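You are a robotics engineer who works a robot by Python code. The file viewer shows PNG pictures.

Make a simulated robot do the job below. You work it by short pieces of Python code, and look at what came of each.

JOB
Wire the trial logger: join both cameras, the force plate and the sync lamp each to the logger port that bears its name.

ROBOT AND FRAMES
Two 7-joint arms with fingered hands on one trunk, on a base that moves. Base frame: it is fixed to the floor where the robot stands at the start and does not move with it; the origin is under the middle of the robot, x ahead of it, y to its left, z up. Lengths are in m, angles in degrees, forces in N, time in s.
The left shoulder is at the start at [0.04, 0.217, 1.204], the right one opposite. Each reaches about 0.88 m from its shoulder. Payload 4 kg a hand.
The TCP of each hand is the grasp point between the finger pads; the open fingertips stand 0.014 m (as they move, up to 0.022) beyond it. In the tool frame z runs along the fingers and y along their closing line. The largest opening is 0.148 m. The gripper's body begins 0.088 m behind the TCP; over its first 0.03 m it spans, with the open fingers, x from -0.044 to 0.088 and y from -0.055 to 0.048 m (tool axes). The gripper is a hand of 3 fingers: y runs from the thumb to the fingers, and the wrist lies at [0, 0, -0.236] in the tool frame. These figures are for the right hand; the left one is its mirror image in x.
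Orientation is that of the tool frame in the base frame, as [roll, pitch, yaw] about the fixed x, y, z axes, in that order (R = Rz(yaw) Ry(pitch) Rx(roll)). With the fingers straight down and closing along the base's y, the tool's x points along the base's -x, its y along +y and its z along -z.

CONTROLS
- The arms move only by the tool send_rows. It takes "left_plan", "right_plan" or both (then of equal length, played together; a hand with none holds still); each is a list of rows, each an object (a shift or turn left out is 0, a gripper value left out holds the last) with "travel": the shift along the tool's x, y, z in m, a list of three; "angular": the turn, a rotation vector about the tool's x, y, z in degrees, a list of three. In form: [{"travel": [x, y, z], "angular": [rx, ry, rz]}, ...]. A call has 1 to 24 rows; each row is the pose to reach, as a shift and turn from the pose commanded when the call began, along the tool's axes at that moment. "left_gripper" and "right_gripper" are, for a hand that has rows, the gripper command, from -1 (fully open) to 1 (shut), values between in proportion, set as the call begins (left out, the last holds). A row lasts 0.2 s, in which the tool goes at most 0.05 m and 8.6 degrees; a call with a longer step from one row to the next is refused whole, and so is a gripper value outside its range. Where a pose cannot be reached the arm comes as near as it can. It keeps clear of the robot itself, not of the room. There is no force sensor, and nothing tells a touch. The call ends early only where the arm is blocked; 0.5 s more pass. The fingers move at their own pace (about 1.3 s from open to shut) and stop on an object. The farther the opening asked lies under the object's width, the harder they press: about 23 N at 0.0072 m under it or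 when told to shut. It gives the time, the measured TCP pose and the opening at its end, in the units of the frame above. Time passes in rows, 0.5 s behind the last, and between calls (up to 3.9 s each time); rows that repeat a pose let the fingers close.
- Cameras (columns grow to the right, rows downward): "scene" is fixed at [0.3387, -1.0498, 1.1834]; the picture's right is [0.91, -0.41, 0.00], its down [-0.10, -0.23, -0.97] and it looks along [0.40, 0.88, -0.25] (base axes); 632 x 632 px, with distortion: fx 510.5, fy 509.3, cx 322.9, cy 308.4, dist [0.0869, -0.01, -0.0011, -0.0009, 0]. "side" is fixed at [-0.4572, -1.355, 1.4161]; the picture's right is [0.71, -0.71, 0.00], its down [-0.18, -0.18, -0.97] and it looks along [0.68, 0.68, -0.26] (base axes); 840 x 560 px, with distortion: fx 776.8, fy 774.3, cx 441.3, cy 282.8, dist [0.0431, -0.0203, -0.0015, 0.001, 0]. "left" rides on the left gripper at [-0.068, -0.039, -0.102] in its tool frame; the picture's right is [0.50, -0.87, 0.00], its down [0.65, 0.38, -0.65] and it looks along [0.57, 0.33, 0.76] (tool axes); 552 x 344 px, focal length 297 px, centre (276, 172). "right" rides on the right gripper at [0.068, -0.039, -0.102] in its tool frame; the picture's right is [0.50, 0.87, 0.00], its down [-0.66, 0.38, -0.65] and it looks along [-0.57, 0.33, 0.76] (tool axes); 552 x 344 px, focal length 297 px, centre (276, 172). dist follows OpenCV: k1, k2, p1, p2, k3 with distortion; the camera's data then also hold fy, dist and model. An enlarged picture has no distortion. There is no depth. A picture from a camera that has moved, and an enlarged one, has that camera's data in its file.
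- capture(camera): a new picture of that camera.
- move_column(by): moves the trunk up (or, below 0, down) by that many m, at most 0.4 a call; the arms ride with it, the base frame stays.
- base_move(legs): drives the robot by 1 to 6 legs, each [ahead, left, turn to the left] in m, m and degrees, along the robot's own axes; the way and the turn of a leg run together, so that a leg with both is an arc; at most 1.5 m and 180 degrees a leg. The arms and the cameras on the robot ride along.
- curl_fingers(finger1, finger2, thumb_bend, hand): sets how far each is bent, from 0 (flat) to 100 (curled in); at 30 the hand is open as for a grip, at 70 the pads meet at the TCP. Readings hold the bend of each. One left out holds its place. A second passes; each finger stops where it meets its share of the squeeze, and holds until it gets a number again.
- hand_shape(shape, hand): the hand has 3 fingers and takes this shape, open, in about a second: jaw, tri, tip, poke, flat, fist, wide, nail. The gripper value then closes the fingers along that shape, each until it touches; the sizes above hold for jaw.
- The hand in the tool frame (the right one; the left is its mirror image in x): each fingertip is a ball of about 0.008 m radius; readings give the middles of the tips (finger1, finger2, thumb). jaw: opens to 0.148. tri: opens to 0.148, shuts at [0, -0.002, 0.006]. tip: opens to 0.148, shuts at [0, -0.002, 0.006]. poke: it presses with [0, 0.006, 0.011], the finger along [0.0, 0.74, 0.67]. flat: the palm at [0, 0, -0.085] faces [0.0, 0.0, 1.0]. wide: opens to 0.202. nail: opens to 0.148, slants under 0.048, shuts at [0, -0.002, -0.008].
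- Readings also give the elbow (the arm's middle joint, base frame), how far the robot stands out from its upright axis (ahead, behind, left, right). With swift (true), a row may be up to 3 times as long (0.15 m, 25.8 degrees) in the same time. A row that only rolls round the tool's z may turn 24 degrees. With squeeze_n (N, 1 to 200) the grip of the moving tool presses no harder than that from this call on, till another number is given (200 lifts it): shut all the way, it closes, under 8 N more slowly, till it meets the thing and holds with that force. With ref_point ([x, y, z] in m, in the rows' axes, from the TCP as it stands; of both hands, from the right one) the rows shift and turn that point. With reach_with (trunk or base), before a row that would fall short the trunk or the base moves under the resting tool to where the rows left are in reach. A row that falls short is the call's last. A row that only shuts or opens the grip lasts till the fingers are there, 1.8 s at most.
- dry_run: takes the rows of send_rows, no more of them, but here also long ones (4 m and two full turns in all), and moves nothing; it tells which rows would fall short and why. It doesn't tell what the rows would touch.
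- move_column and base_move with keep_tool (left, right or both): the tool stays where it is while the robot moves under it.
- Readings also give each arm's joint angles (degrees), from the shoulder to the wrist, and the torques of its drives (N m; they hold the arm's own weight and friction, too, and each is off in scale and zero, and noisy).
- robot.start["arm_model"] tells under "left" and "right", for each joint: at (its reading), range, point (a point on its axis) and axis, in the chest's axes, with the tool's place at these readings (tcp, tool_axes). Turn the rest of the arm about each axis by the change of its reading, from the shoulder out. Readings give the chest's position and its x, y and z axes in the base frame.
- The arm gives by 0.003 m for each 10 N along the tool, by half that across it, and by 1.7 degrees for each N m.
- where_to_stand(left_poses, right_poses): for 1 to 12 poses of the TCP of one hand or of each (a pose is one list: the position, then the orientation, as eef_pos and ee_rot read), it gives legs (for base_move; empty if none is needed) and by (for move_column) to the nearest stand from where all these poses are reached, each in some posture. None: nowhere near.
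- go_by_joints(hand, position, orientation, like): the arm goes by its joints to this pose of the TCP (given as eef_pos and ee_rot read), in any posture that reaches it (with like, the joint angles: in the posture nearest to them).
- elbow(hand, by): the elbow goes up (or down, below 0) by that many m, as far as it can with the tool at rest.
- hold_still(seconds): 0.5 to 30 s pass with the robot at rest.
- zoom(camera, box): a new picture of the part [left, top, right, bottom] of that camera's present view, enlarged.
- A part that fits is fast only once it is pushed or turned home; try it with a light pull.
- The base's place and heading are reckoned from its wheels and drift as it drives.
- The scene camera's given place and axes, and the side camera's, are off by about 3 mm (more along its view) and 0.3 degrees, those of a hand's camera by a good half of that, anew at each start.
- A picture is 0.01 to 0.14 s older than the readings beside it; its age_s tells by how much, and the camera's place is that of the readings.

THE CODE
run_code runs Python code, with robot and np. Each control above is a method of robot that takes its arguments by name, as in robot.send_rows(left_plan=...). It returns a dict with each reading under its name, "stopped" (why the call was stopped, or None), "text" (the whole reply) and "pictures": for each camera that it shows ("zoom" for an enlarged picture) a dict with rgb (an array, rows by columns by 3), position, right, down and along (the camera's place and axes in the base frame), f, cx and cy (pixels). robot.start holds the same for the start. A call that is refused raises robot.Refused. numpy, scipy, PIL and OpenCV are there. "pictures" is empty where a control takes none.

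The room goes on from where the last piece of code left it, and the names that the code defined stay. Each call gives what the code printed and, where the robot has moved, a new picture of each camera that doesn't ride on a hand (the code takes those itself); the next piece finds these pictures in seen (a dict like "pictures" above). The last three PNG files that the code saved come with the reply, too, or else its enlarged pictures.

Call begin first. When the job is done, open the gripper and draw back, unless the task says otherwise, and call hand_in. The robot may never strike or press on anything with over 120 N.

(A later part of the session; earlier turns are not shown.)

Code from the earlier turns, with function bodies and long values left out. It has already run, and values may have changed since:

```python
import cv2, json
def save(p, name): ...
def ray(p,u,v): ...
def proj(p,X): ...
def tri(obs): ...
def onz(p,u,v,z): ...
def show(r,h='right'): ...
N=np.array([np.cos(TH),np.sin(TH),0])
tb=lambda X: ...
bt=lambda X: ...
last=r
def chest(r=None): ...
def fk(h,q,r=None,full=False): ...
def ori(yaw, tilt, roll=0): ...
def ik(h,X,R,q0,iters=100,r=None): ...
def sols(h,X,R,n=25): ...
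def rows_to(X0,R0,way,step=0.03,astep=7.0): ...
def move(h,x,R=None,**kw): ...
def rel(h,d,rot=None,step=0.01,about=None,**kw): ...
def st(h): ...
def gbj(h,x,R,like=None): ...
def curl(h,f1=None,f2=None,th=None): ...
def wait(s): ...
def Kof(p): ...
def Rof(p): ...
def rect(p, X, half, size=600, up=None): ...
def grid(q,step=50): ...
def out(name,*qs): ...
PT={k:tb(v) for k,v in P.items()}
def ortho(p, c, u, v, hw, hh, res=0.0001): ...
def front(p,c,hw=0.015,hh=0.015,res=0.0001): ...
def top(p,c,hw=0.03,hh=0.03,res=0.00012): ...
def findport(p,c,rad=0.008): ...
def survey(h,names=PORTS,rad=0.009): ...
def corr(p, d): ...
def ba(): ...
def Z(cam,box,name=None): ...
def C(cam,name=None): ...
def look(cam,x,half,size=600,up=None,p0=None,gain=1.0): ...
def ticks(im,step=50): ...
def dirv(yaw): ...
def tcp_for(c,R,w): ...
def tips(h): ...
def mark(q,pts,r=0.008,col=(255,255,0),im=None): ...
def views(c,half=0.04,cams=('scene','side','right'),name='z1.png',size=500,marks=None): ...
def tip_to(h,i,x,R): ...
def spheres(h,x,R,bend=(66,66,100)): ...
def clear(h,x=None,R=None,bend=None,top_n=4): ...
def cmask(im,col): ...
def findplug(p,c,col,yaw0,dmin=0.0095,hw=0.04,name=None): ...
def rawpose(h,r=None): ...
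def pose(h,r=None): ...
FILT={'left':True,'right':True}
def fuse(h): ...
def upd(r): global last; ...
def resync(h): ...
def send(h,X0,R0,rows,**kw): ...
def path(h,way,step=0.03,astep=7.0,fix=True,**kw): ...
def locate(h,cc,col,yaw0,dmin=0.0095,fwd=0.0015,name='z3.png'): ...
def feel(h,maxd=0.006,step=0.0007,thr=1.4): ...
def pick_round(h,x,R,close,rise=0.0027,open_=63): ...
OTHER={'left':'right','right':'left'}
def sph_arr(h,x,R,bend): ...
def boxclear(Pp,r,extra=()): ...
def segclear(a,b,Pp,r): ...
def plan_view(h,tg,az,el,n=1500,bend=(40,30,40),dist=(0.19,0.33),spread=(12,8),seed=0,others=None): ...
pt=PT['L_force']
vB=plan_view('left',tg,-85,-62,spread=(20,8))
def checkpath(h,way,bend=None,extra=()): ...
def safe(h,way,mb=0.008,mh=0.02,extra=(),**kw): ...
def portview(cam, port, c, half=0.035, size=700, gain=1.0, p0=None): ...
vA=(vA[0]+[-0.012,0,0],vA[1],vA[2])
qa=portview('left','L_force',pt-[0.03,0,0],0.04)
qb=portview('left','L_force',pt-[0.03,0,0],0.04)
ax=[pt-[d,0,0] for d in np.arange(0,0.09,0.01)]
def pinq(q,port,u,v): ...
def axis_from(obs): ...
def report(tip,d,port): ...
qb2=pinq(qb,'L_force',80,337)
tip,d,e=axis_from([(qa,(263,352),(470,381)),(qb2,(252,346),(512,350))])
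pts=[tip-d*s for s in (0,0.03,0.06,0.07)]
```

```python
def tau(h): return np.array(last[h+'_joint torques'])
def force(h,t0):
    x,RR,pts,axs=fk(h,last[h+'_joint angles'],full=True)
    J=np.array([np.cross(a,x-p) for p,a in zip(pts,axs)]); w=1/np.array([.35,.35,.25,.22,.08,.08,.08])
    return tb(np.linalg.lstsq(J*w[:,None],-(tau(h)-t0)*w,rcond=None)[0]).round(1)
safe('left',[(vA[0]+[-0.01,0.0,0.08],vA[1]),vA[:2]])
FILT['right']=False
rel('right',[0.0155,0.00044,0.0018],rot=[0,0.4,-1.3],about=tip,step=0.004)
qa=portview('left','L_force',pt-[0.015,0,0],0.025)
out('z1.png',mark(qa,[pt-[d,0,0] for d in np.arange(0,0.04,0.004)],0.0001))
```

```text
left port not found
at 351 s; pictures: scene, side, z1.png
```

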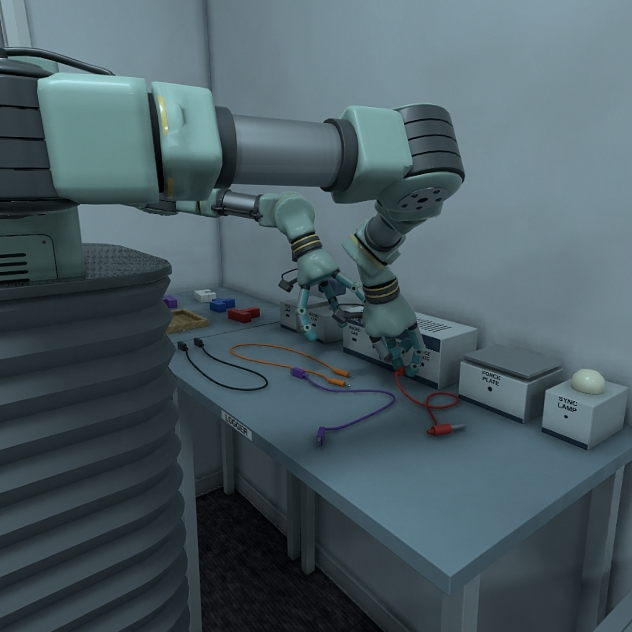

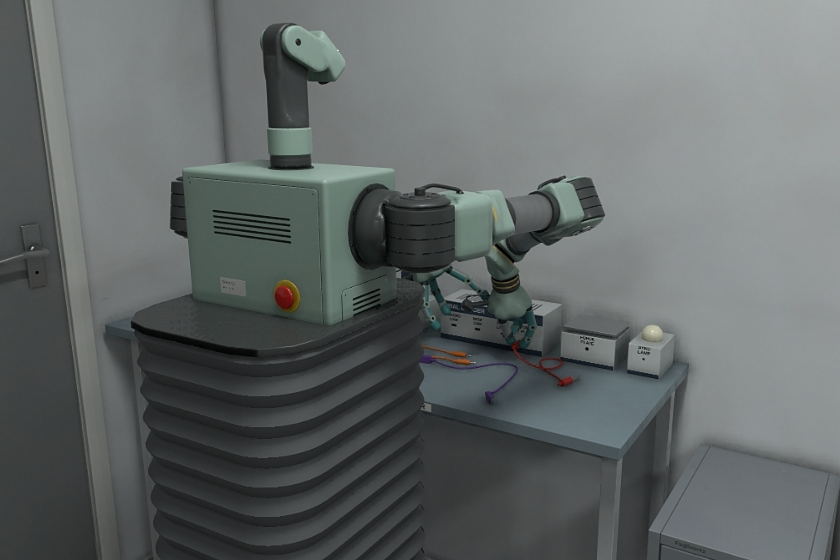

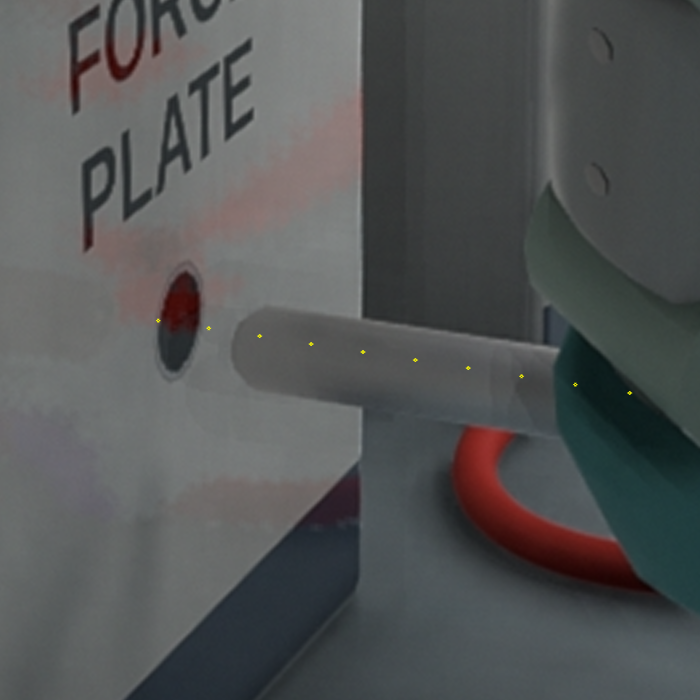

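```python
rel('right',[0.002,0,0.0012])
ims=[look('left',pt-[0.012,0,0],0.02,400)]
t0=tau('right')
for i in range(4):
    rel('right',[0.002,0,0]); print(i,force('right',t0),last['right_fingertips'][:2],tb(rawpose('right')[0]))
    if i>0: ims.append(look('left',pt-[0.012,0,0],0.02,400))
out('z1.png',*ims)
```

```text
0 [-0.4  0.2  0.5] [[0.012, 0.006, 0.0076], [-0.0117, 0.0063, 0.008]] [ 0.7256 -0.5146  0.8501]
1 [-1.3 -0.2  1.4] [[0.012, 0.006, 0.0076], [-0.0117, 0.0063, 0.008]] [ 0.728  -0.5125  0.8481]
2 [-0.4 -0.2  0.3] [[0.012, 0.006, 0.0076], [-0.0117, 0.0063, 0.008]] [ 0.7301 -0.5133  0.8498]
3 [-1.2  0.   1.2] [[0.012, 0.006, 0.0076], [-0.0117, 0.0063, 0.008]] [ 0.7326 -0.5133  0.851 ]
at 355 s; pictures: scene, side, z1.png
```

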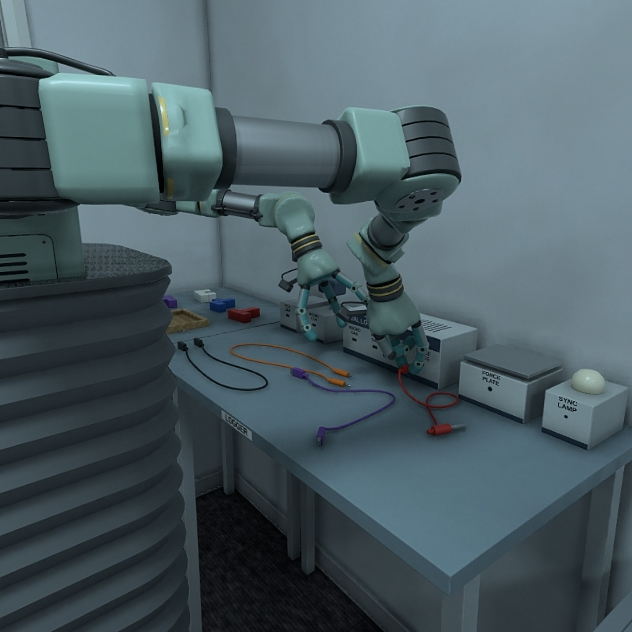

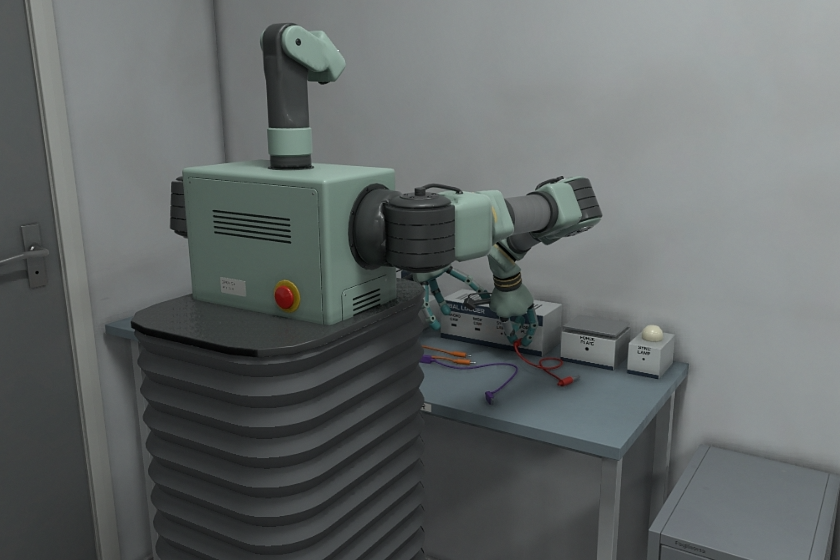

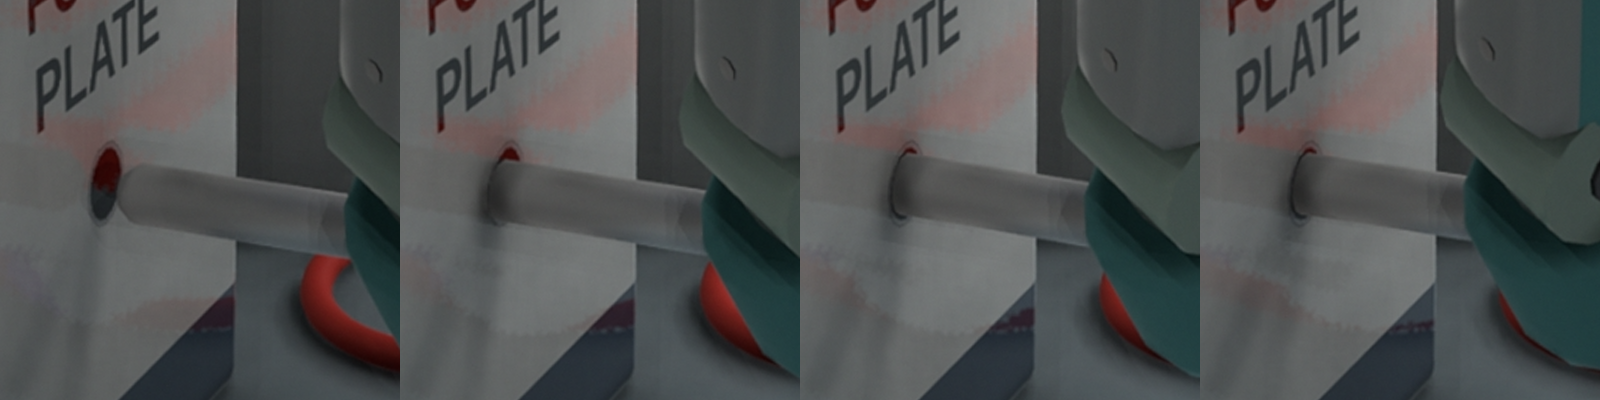

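```python
print(checkpath('right',[(tb(pose('right')[0])+[0.024,0,0],pose('right')[1])]))
ims=[]
for i,dn in enumerate([0.003]*6+[0.0015]*4):
    rel('right',[dn,0,0]); F=force('right',t0); print(i,F,last['right_fingertips'][:2],tb(rawpose('right')[0]),tb(pose('right')[0])[0].round(4))
    if i in (3,5,7,9): ims.append(look('left',pt-[0.012,0,0],0.02,400))
    if F[0]<-9: break
ims.append(look('scene',pt-[0.015,0,0],0.03,400,gain=1.4))
out('z1.png',*ims)
```

```text
(np.float64(0.0026), np.float64(0.0146))
0 [-0.8 -0.4  0.4] [[0.012, 0.006, 0.0076], [-0.0117, 0.0063, 0.008]] [ 0.7345 -0.5136  0.8486] 0.7349
1 [-2.3 -0.2  0.5] [[0.012, 0.006, 0.0076], [-0.0117, 0.0063, 0.008]] [ 0.7367 -0.5145  0.8491] 0.7379
2 [-4.2  0.3 -0.3] [[0.0118, 0.0059, 0.0079], [-0.0128, 0.0061, 0.0079]] [ 0.7394 -0.515   0.8487] 0.7409
3 [-5.8 -0.7  0.2] [[0.0117, 0.0052, 0.0066], [-0.0136, 0.0036, 0.0078]] [ 0.7419 -0.5142  0.8509] 0.7439
4 [-3.9  0.1 -0.6] [[0.0117, 0.0052, 0.0066], [-0.0136, 0.0036, 0.0078]] [ 0.7456 -0.514   0.8492] 0.7469
5 [-6.4 -0.2  0.4] [[0.0117, 0.0052, 0.0066], [-0.0136, 0.0036, 0.0078]] [ 0.7478 -0.5144  0.8493] 0.7499
6 [-7.7 -0.4  1.3] [[0.0125, 0.0046, 0.007], [-0.0126, 0.0032, 0.0082]] [ 0.7492 -0.5146  0.8503] 0.7514
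7 [-7.9 -0.4  0.7] [[0.0112, 0.0042, 0.0076], [-0.0125, 0.0028, 0.0077]] [ 0.7494 -0.5148  0.8509] 0.7529
8 [-8.4 -0.5  0.8] [[0.0108, 0.0024, 0.0078], [-0.0129, 0.0021, 0.0073]] [ 0.7492 -0.5143  0.85  ] 0.7544
9 [-8.4 -0.   0.2] [[0.0108, 0.0024, 0.0078], [-0.0129, 0.0021, 0.0073]] [ 0.753  -0.5131  0.8496] 0.7559
at 361 s; pictures: scene, side, z1.png
```

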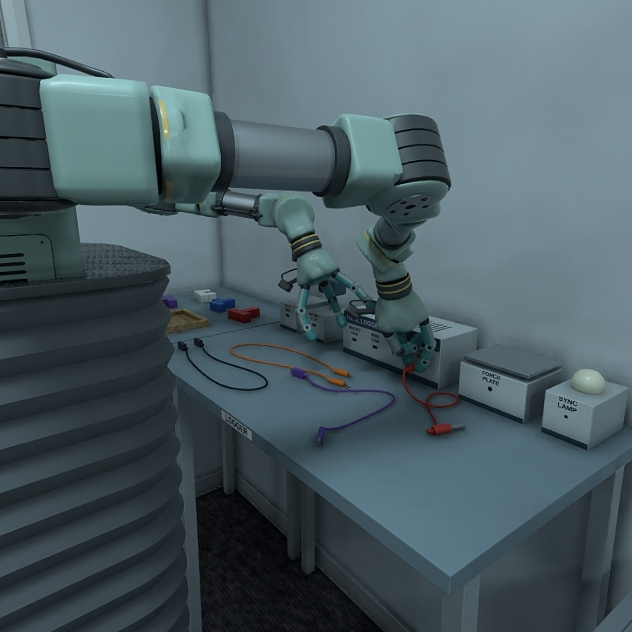

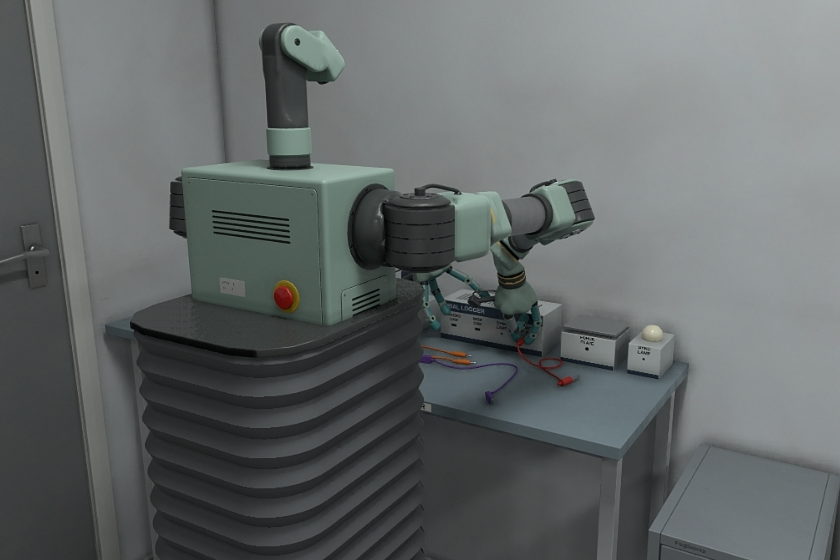

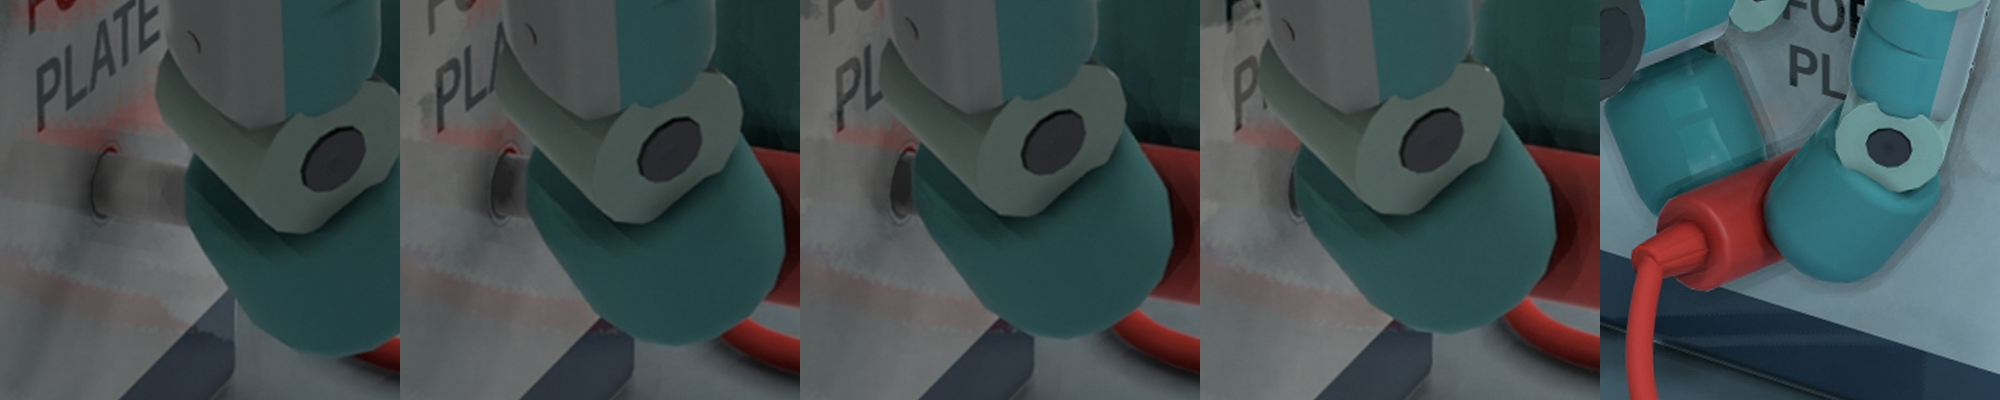

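```python
def onaxis(q,u,v,port):
    o,d=ray(q,u,v); a=bt(PT[port]); A=np.stack([d,-N],1); s=np.linalg.lstsq(A,a-o,rcond=None)[0]
    return round(s[1]*1000,1), (tb(o+d*s[0]-(a+N*s[1]))*1000).round(1)
print(onaxis(ims[-1],44,258,'L_force'))
qs=views(pt-[0.025,0,0],0.03,('scene','side','right'),'z1.png',500,marks=[pt-[d,0,0] for d in (0,0.03,0.04)])
```

```text
(np.float64(-49.7), array([-0. ,  0.5,  0.8]))
at 361 s; pictures: z1.png
```

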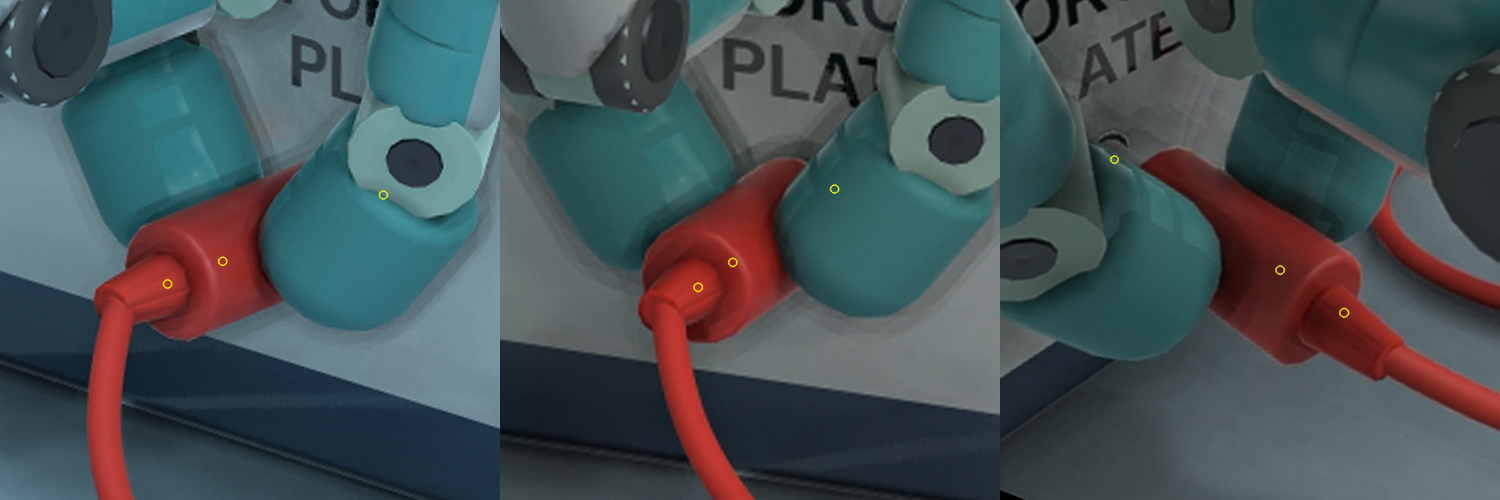

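```python
rel('right',[-0.006,0,0],step=0.003); print(force('right',t0),last['right_fingertips'][:2])
curl('right',62,62); wait(0.5)
R=pose('right')[1]; x=tb(pose('right')[0]); print(tips('right')[:2])
rel('right',[-0.026,0,-0.002],step=0.006)
ims=[look('left',pt-[0.025,0,0],0.03,500)]
curl('right',67.3,67.3); wait(0.5); print(tips('right')[:2],last['right_fingertips'][:2])
ims+=[look('left',pt-[0.025,0,0],0.03,500),look('scene',pt-[0.035,0,0],0.03,500,gain=1.4)]
out('z1.png',*ims)
```

```text
[-2.3  0.2  0.2] [[0.0114, 0.005, 0.0066], [-0.0136, 0.0033, 0.0076]]
[[ 0.7619 -0.4952  0.8489]
 [ 0.762  -0.5351  0.8483]]
[[ 0.7328 -0.5028  0.8448]
 [ 0.7324 -0.5269  0.8455]] [[0.0121, 0.0069, 0.0063], [-0.012, 0.0072, 0.0056]]
at 366 s; pictures: scene, side, z1.png
```

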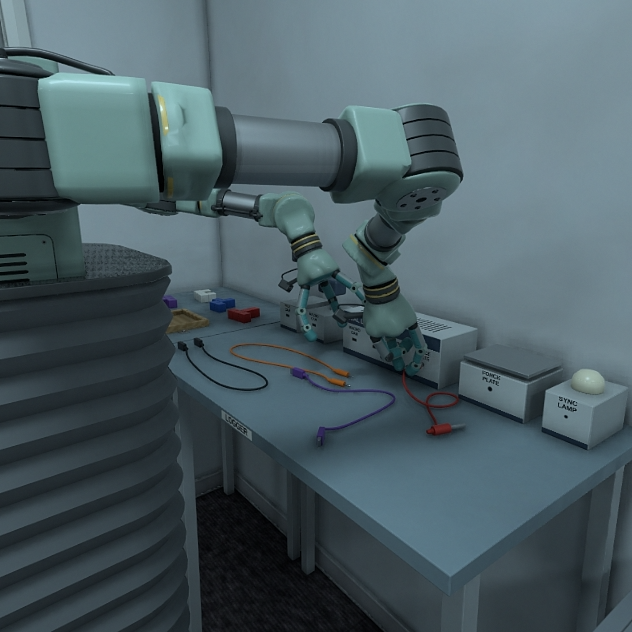

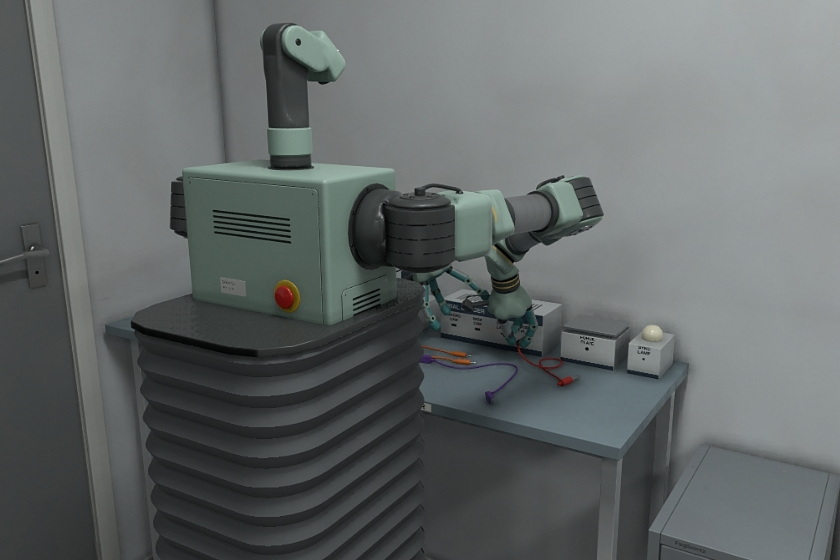

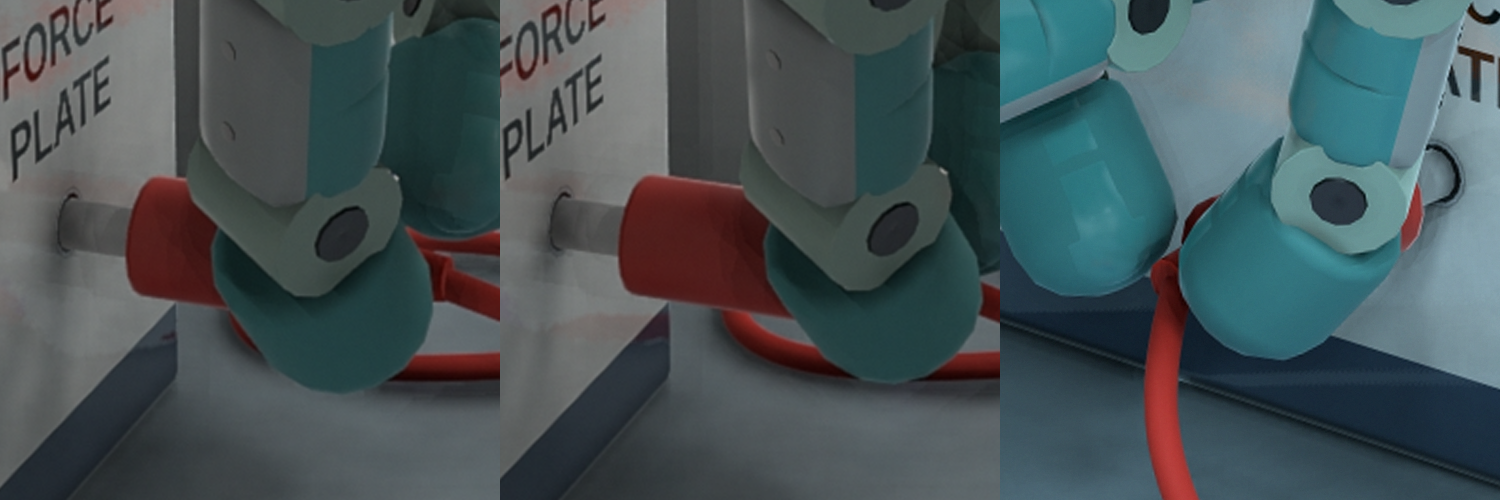

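```python
rel('right',[0,0,-0.003]); rel('right',[0.001,0,0]); t0=tau('right'); ims=[]
for i in range(12):
    rel('right',[0.002,0,0]); F=force('right',t0); print(i,F,last['right_fingertips'][:2],tips('right')[:2,0].mean().round(4),tb(rawpose('right')[0]),tb(pose('right')[0])[0].round(4))
    if i%3==2 or F[0]<-15: ims.append(look('left',pt-[0.012,0,0],0.02,400))
    if F[0]<-15: break
out('z1.png',*ims)
```

```text
0 [ 0.3  0.1 -1. ] [[0.0121, 0.0069, 0.0063], [-0.012, 0.0072, 0.0056]] 0.7356 [ 0.726  -0.5146  0.8449] 0.7269
1 [-0.6 -0.2 -0.4] [[0.0121, 0.0069, 0.0063], [-0.0119, 0.0059, 0.0063]] 0.7371 [ 0.7281 -0.5137  0.8448] 0.7289
2 [-1.9 -0.1 -1.6] [[0.012, 0.006, 0.0058], [-0.0109, 0.0058, 0.005]] 0.7383 [ 0.73  -0.514  0.845] 0.7309
3 [-1.4 -0.1 -1.1] [[0.012, 0.006, 0.0058], [-0.0155, 0.0098, 0.0075]] 0.7426 [ 0.7324 -0.5145  0.8449] 0.7329
4 [-4.2 -0.3 -2.6] [[0.0134, 0.0068, 0.0061], [-0.0122, 0.0043, 0.0039]] 0.7419 [ 0.7323 -0.5145  0.844 ] 0.7349
5 [ 0.5  0.3 -1.6] [[0.0135, 0.0174, 0.008], [-0.0128, -0.0031, 0.0056]] 0.746 [ 0.7363 -0.5141  0.8442] 0.7369
6 [-2.8  1.4 -2.9] [[0.0088, -0.0009, 0.0026], [-0.0158, 0.0205, 0.0098]] 0.7502 [ 0.7381 -0.5135  0.8433] 0.7389
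7 [-3.5 -0.8 -1.7] [[0.0132, 0.0004, 0.0044], [-0.0101, -0.0026, 0.0023]] 0.7411 [ 0.7395 -0.5141  0.8442] 0.7409
8 [ 2.1 -1.7 -2.3] [[0.0172, 0.0179, 0.0093], [-0.0127, 0.0017, 0.0044]] 0.7545 [ 0.7434 -0.5164  0.8444] 0.7429
9 [-2.1  0.4 -2.3] [[0.0082, 0.0025, 0.004], [-0.0152, 0.0145, 0.0082]] 0.7549 [ 0.7448 -0.5136  0.8436] 0.7449
10 [-0.3 -1.8 -2.3] [[0.0165, 0.0155, 0.009], [-0.0127, 0.0165, 0.0068]] 0.7647 [ 0.7484 -0.5154  0.8438] 0.7469
11 [ 4.   0.5 -1.7] [[0.0115, 0.001, 0.0053], [-0.015, 0.0116, 0.0065]] 0.7568 [ 0.751  -0.5137  0.8453] 0.7489
at 378 s; pictures: scene, side, z1.png
```

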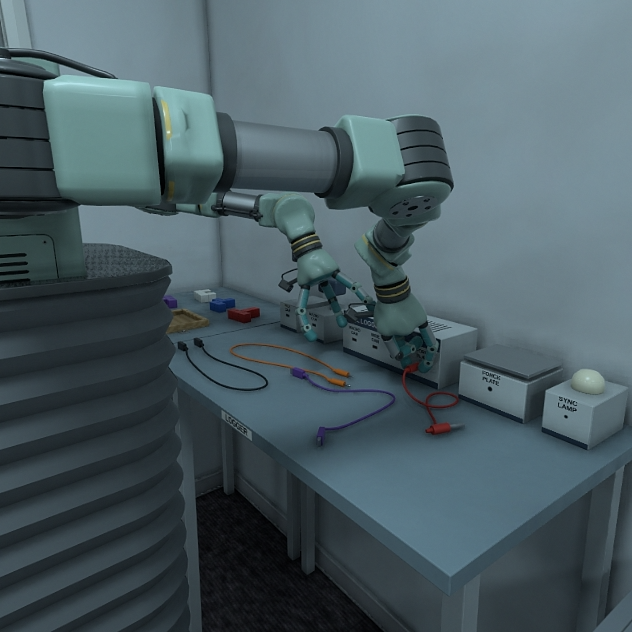

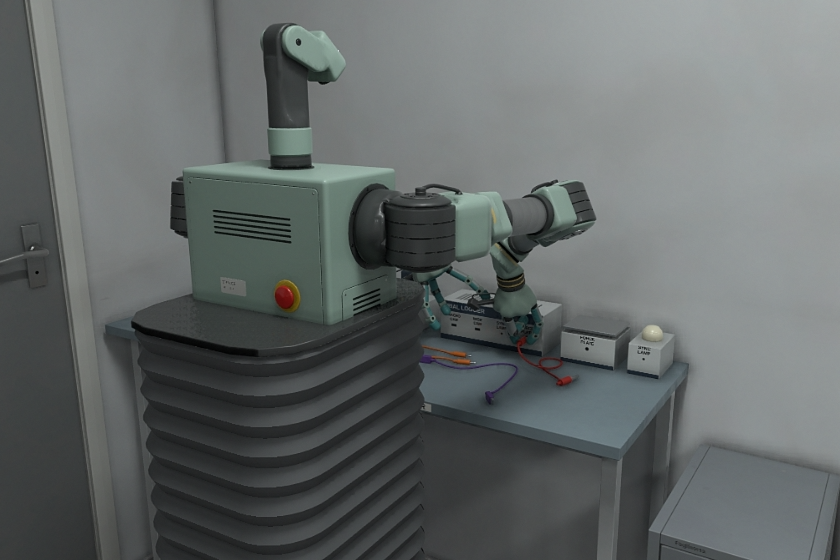

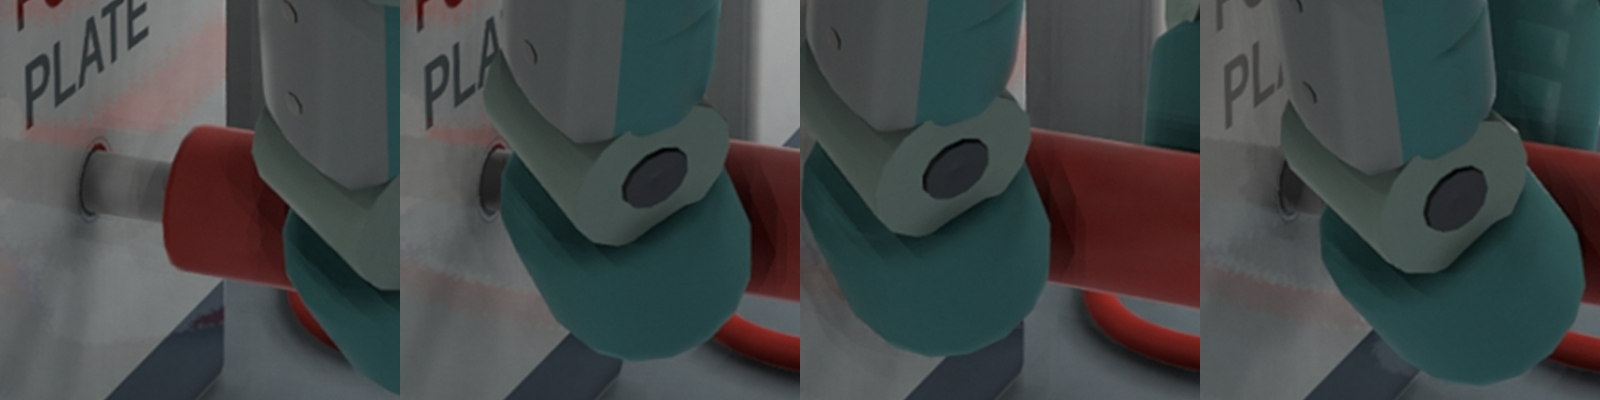

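```python
curl('right',61,61); wait(1.0); print(last['right_fingertips'][:2])
rel('right',[-0.006,0,0]); 
x=tb(pose('right')[0]); R=pose('right')[1]
c=np.array([0.7806-0.009-0.023,-0.5155,0.8415]); move('right',tcp_for(c,R,0.006),R,step=0.005,fix=False); print(tips('right')[:2])
ims=[look('left',pt-[0.02,0,0],0.025,500)]
curl('right',70,70); wait(0.7); print(last['right_bend'],last['right_fingertips'][:2],tips('right')[:2])
ims+=[look('left',pt-[0.02,0,0],0.025,500),look('scene',pt-[0.03,0,0],0.03,500,gain=1.4)]
out('z1.png',*ims)
```

```text
[[0.0217, 0.0123, 0.0054], [-0.0221, 0.0135, 0.0058]]
[[ 0.7545 -0.4939  0.8441]
 [ 0.7548 -0.5377  0.8441]]
[65.0, 65.0, 100.0] [[0.0141, 0.0062, 0.0084], [-0.014, 0.006, 0.0088]] [[ 0.7496 -0.5014  0.8392]
 [ 0.7489 -0.5295  0.8388]]
at 384 s; pictures: scene, side, z1.png
```

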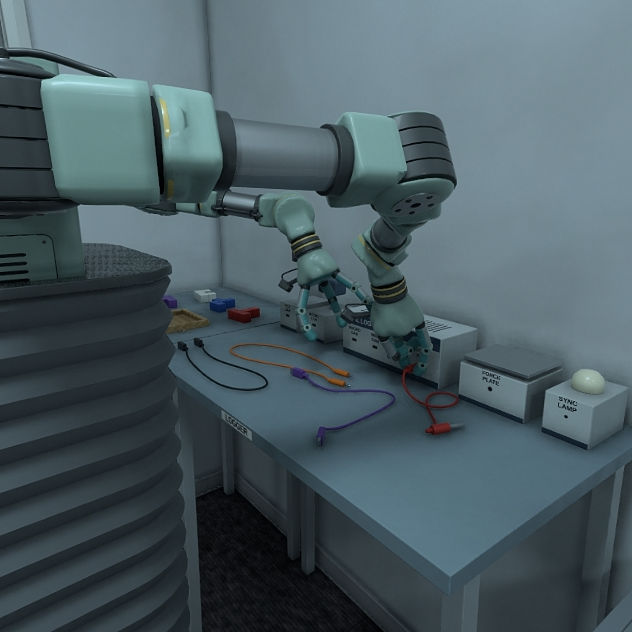

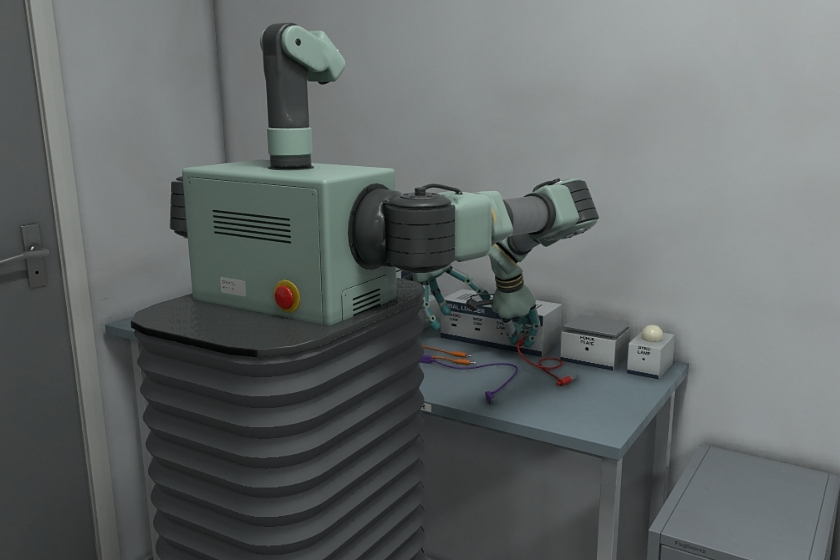

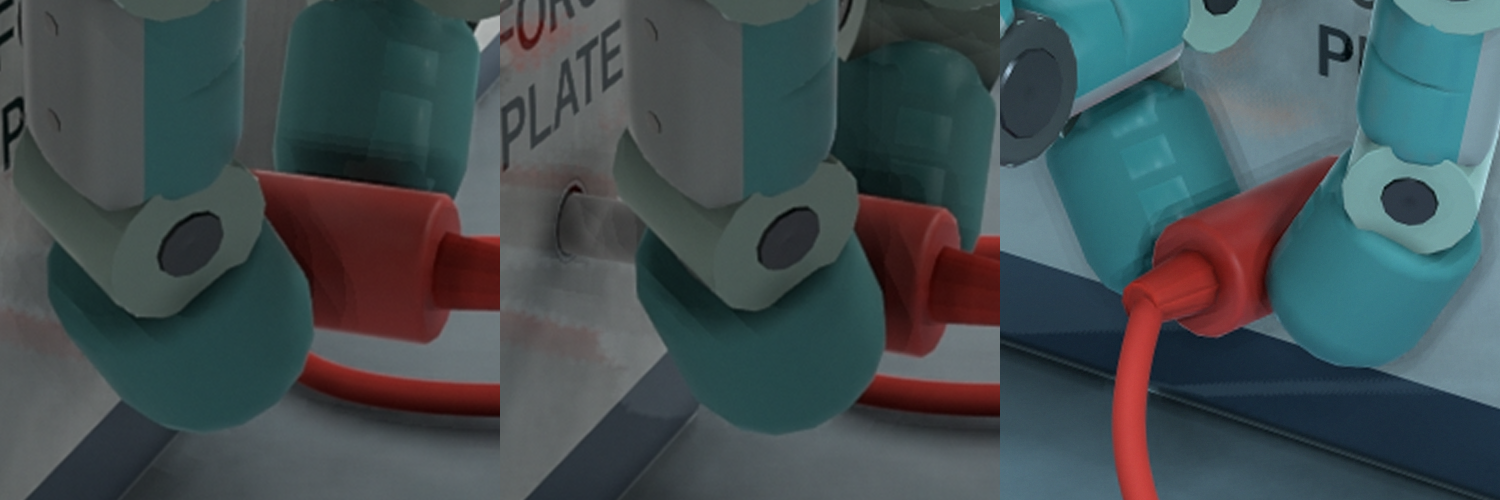

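```python
rel('right',[0.001,0,0.0012]); t0=tau('right'); ims=[]
for i in range(12):
    rel('right',[0.0015,0,0]); F=force('right',t0); print(i,F,last['right_fingertips'][:2],tips('right')[:2,0].mean().round(4),tb(rawpose('right')[0]),tb(pose('right')[0])[0].round(4))
    if i%3==2 or F[0]<-15: ims.append(mark(look('scene',pt-[0.03,0,0],0.025,400,gain=1.4),[pt-[d,0,0] for d in (0.03,0.04,0.05)],0.0003))
    if F[0]<-15 or tb(rawpose('right')[0])[0]>0.7565: break
out('z1.png',*ims); out('z2.png',look('left',pt-[0.02,0,0],0.025,500),look('right',pt-[0.02,0,0],0.025,500))
```

```text
0 [-2.5 -1.   1.1] [[0.0138, 0.005, 0.0084], [-0.014, 0.006, 0.0088]] 0.7512 [ 0.7429 -0.515   0.845 ] 0.7431
1 [-3.8 -0.5  1.4] [[0.0138, 0.005, 0.0084], [-0.0134, 0.0052, 0.0097]] 0.7525 [ 0.7438 -0.5144  0.8461] 0.7446
2 [-5.  -1.   0.7] [[0.0131, 0.0026, 0.0088], [-0.0137, 0.0044, 0.009]] 0.7524 [ 0.7469 -0.5152  0.8456] 0.7461
3 [-6.2 -0.7  0.4] [[0.0131, 0.0025, 0.0079], [-0.0139, 0.0028, 0.0079]] 0.7528 [ 0.7466 -0.5145  0.8469] 0.7476
4 [-7.3 -1.5  1.4] [[0.0111, 0.0015, 0.0082], [-0.0143, 0.0019, 0.0083]] 0.7535 [ 0.7478 -0.5157  0.8455] 0.7491
5 [-9.3 -0.8  2. ] [[0.0132, 0.0009, 0.0087], [-0.0123, 0.0007, 0.0083]] 0.7542 [ 0.7469 -0.5159  0.847 ] 0.7506
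6 [-9.7 -1.4  1.3] [[0.0125, -0.0005, 0.0084], [-0.0123, 0.0007, 0.0083]] 0.755 [ 0.7494 -0.5152  0.8461] 0.7521
7 [-10.3  -1.4   1.6] [[0.0125, -0.0005, 0.0084], [-0.0138, -0.0001, 0.0071]] 0.7559 [ 0.751  -0.5152  0.8462] 0.7536
8 [-9.9 -1.5  0.2] [[0.0125, -0.0005, 0.0084], [-0.0138, -0.0001, 0.0071]] 0.7574 [ 0.7524 -0.5155  0.846 ] 0.7551
9 [-10.4  -1.3   0.9] [[0.0125, -0.0005, 0.0084], [-0.0138, -0.0001, 0.0071]] 0.7589 [ 0.753  -0.5146  0.8452] 0.7566
10 [-10.7  -0.8   0.1] [[0.0125, -0.0005, 0.0084], [-0.0122, 0.0002, 0.0077]] 0.7607 [ 0.7553 -0.515   0.8455] 0.7581
11 [-9.9 -0.8 -1.3] [[0.0125, -0.0005, 0.0084], [-0.0122, 0.0002, 0.0077]] 0.7622 [ 0.7568 -0.5152  0.8451] 0.7596
at 390 s; pictures: scene, side, z1.png, z2.png
```

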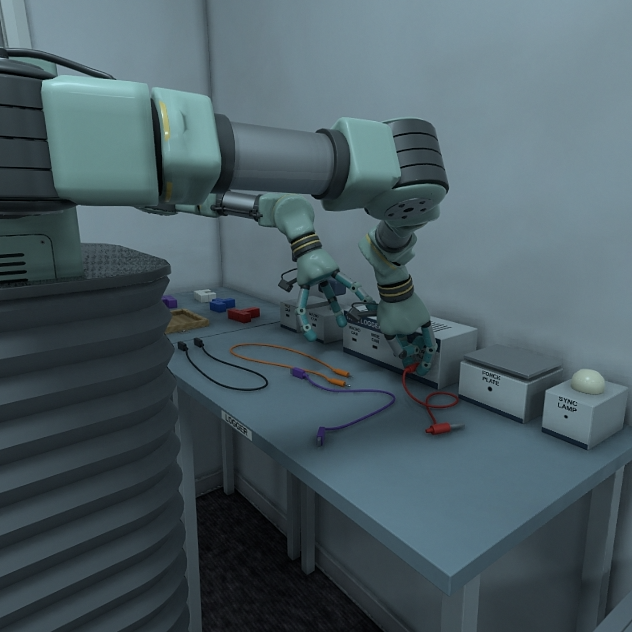

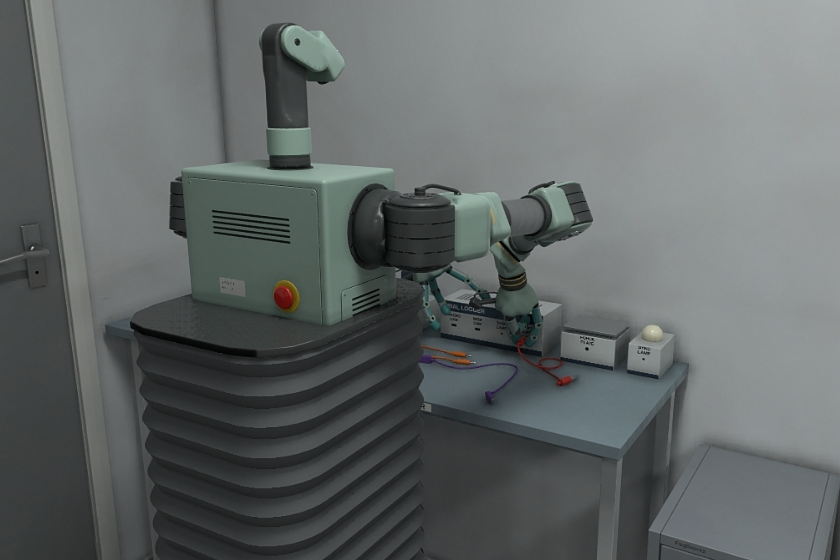

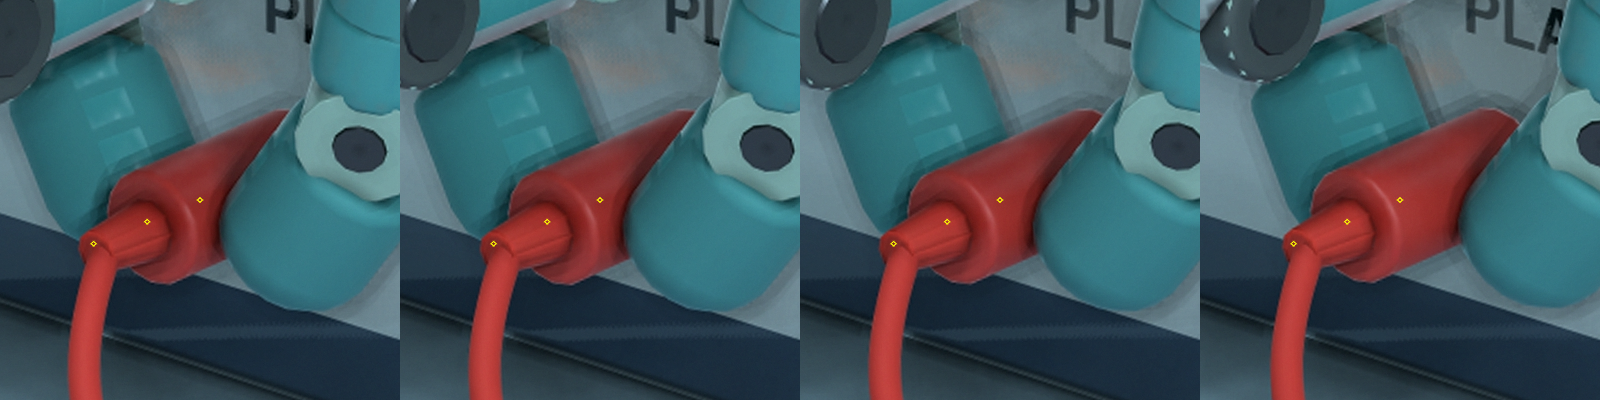

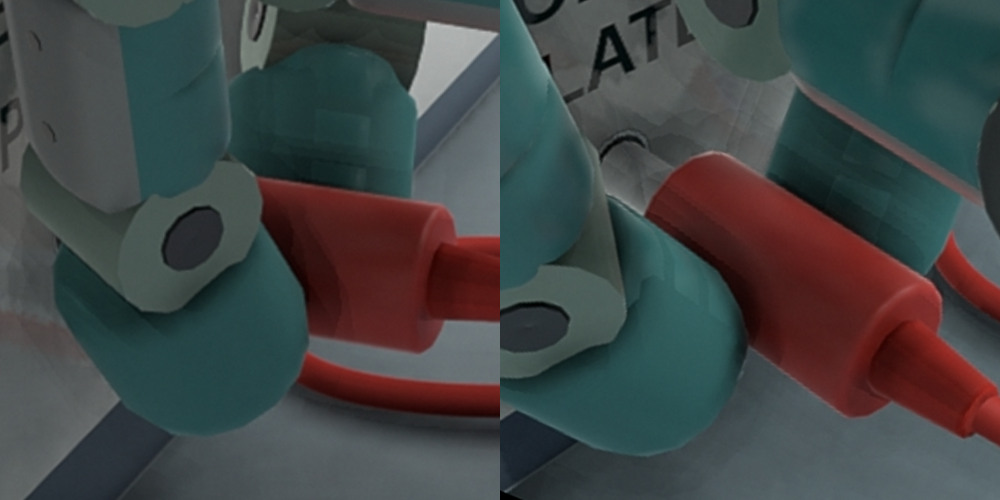

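```python
ims=[]
for i in range(11):
    rel('right',[-0.002 if i<5 else -0.0015,0,0]); F=force('right',t0); print(i,F,last['right_fingertips'][:2],tips('right')[:2,0].mean().round(4),tb(rawpose('right')[0]),tb(pose('right')[0])[0].round(4))
    if i in(4,6,8,10) or F[0]>9: ims.append(mark(look('scene',pt-[0.03,0,0],0.025,400,gain=1.4),[pt-[d,0,0] for d in (0.03,0.04,0.05)],0.0003))
    if F[0]>9: break
out('z1.png',*ims)
```

```text
0 [-6.8 -0.8 -0.8] [[0.0125, -0.0005, 0.0084], [-0.0122, 0.0002, 0.0077]] 0.7602 [ 0.7561 -0.5138  0.8449] 0.7576
1 [-5.5 -0.7 -1.3] [[0.0122, 0.001, 0.0084], [-0.0128, 0.0016, 0.0079]] 0.7596 [ 0.756  -0.5155  0.8448] 0.7556
2 [-4.  -0.6 -2.9] [[0.0114, 0.0018, 0.0073], [-0.013, 0.0021, 0.0082]] 0.758 [ 0.7536 -0.515   0.8441] 0.7536
3 [-2.  -0.6 -3.4] [[0.0124, 0.003, 0.0095], [-0.0123, 0.0028, 0.0084]] 0.7574 [ 0.7526 -0.5151  0.8452] 0.7516
4 [ 0.  -0.4 -3.1] [[0.0133, 0.0053, 0.0089], [-0.0127, 0.0049, 0.0093]] 0.7575 [ 0.7502 -0.5149  0.8451] 0.7496
5 [ 0.1 -0.3 -2.8] [[0.0133, 0.0053, 0.0089], [-0.0127, 0.0049, 0.0093]] 0.756 [ 0.7498 -0.5149  0.8451] 0.7481
6 [ 1.1 -0.4 -3. ] [[0.0128, 0.0054, 0.0093], [-0.0129, 0.0066, 0.0092]] 0.7554 [ 0.7491 -0.5146  0.846 ] 0.7466
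7 [ 0.3 -0.5 -3. ] [[0.0128, 0.0054, 0.0093], [-0.0129, 0.0066, 0.0092]] 0.7539 [ 0.7453 -0.5149  0.8462] 0.7451
8 [-0.2 -1.3 -0.9] [[0.0128, 0.0054, 0.0093], [-0.0129, 0.0066, 0.0092]] 0.7524 [ 0.7453 -0.5148  0.846 ] 0.7436
9 [ 0.2 -0.8 -2.1] [[0.0128, 0.0054, 0.0093], [-0.0129, 0.0066, 0.0092]] 0.7509 [ 0.7432 -0.5149  0.8459] 0.7421
10 [-2.6 -1.2 -2.5] [[0.0132, 0.0048, 0.0097], [-0.0128, 0.0052, 0.0104]] 0.7487 [ 0.7389 -0.5157  0.8458] 0.7406
at 396 s; pictures: scene, side, z1.png
```

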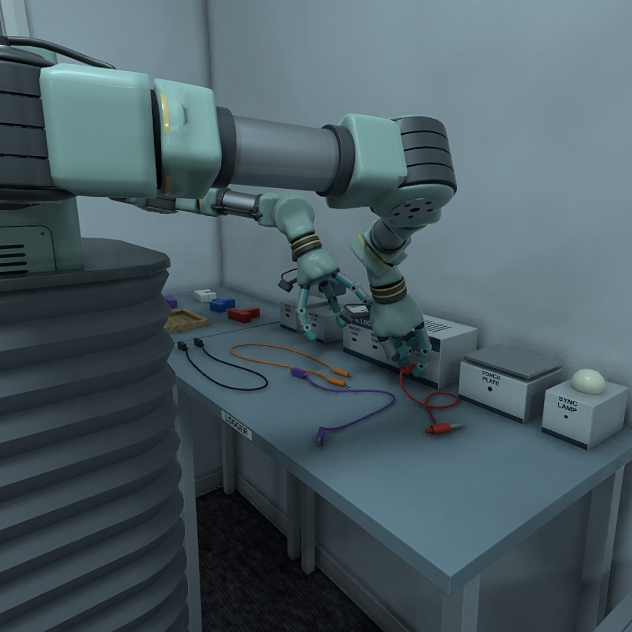

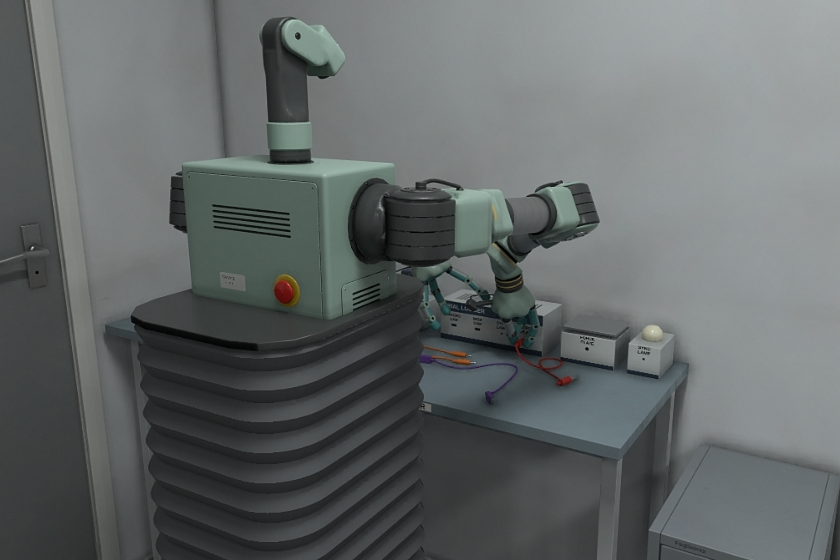

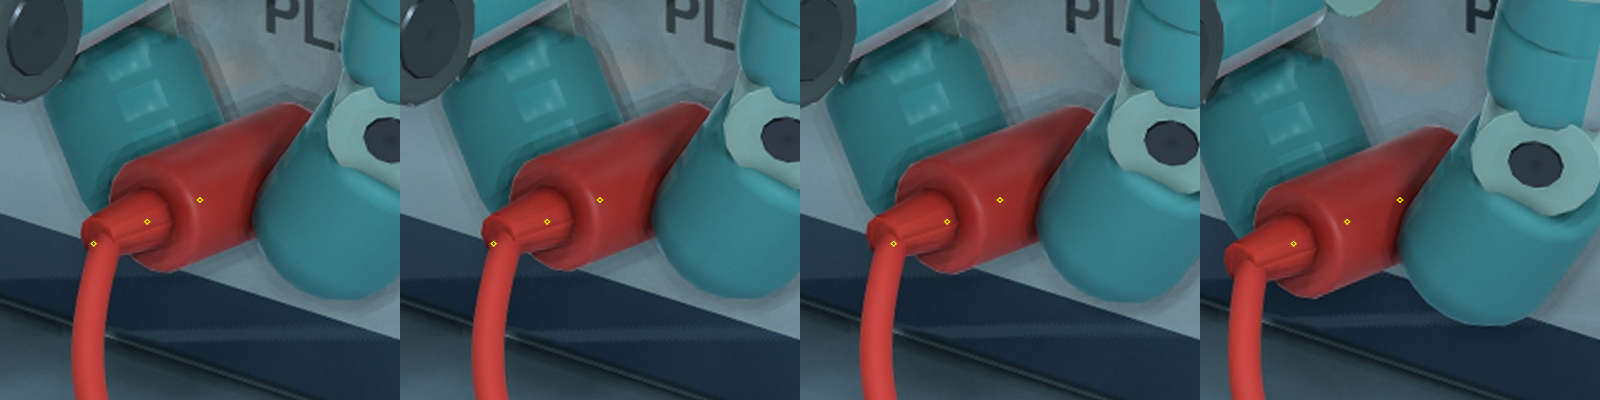

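```python
def tail(port,col,half=0.03,c=0.035,cam='scene'):
    q=look(cam,PT[port]-[c,0,0],half,400,gain=1.4); m=cmask(cv2.GaussianBlur(q['rgb'],(0,0),1),col).astype(np.uint8)
    k=int(0.0052/(2*half/400))|1; mo=cv2.morphologyEx(m,cv2.MORPH_OPEN,cv2.getStructuringElement(cv2.MORPH_ELLIPSE,(k,k)))
    a=proj(q,bt([PT[port],PT[port]-[0.05,0,0]])); dv=a[1]-a[0]; sc_=50/np.linalg.norm(dv); dv/=np.linalg.norm(dv)
    ys,xs=np.nonzero(mo); s=(np.c_[xs,ys]-a[0])@dv; o=(np.c_[xs,ys]-a[0])@np.array([-dv[1],dv[0]]); s=s[np.abs(o)<k*0.6]
    return (round(s.max()*sc_,1) if len(s) else None),q
rel('right',[0.0005,0,-0.001]); t1=tau('right'); ims=[]
for i in range(14):
    rel('right',[0.0012,0,0]); F=force('right',t1); d,q=tail('L_force','red'); print(i,F,d,last['right_fingertips'][:2],tb(pose('right')[0])[0].round(4))
    if F[0]<-8: break
out('z1.png',q)
```

```text
0 [-0.1 -0.2 -0.7] 62.0 [[0.0137, 0.0045, 0.0093], [-0.0128, 0.0052, 0.0104]] 0.7423
1 [-0.1  0.4 -1.9] 61.3 [[0.0137, 0.0045, 0.0093], [-0.0128, 0.0038, 0.0089]] 0.7435
2 [-1.5 -0.6 -0.8] 61.0 [[0.0132, 0.0037, 0.0087], [-0.0128, 0.0038, 0.0089]] 0.7447
3 [-2.4 -0.4 -0.6] 60.6 [[0.0132, 0.0037, 0.0087], [-0.0129, 0.0031, 0.0091]] 0.7459
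4 [-3.3 -0.6 -0.6] 59.4 [[0.0135, 0.0018, 0.0082], [-0.0137, 0.0015, 0.0081]] 0.7471
5 [-1.8  0.  -2.8] 60.1 [[0.0135, 0.0018, 0.0082], [-0.0137, 0.0015, 0.0081]] 0.7483
6 [-4.  -0.3 -0.2] 59.8 [[0.0135, 0.0018, 0.0082], [-0.0137, 0.0015, 0.0081]] 0.7495
7 [-4.5 -0.2 -0.6] 59.5 [[0.0129, 0.0007, 0.008], [-0.0131, 0.0005, 0.0081]] 0.7507
8 [-4.1  0.4 -0.1] 57.5 [[0.0129, 0.0007, 0.008], [-0.0131, 0.0005, 0.0081]] 0.7519
9 [-2.3 -0.1 -1.1] 55.3 [[0.0129, 0.0007, 0.008], [-0.0131, 0.0005, 0.0081]] 0.7531
10 [-4.2 -0.6  0.4] 54.8 [[0.0129, 0.0007, 0.008], [-0.0131, 0.0005, 0.0081]] 0.7543
11 [-3.1  0.2 -1.6] 54.7 [[0.0129, 0.0007, 0.008], [-0.0131, 0.0005, 0.0081]] 0.7555
12 [-4.9 -0.   0.4] 53.6 [[0.0129, 0.0007, 0.008], [-0.0131, 0.0005, 0.0081]] 0.7567
13 [-5.5 -0.4 -0.1] 53.0 [[0.0129, 0.0007, 0.008], [-0.0131, 0.0005, 0.0081]] 0.7579
at 405 s; pictures: scene, side, z1.png
```

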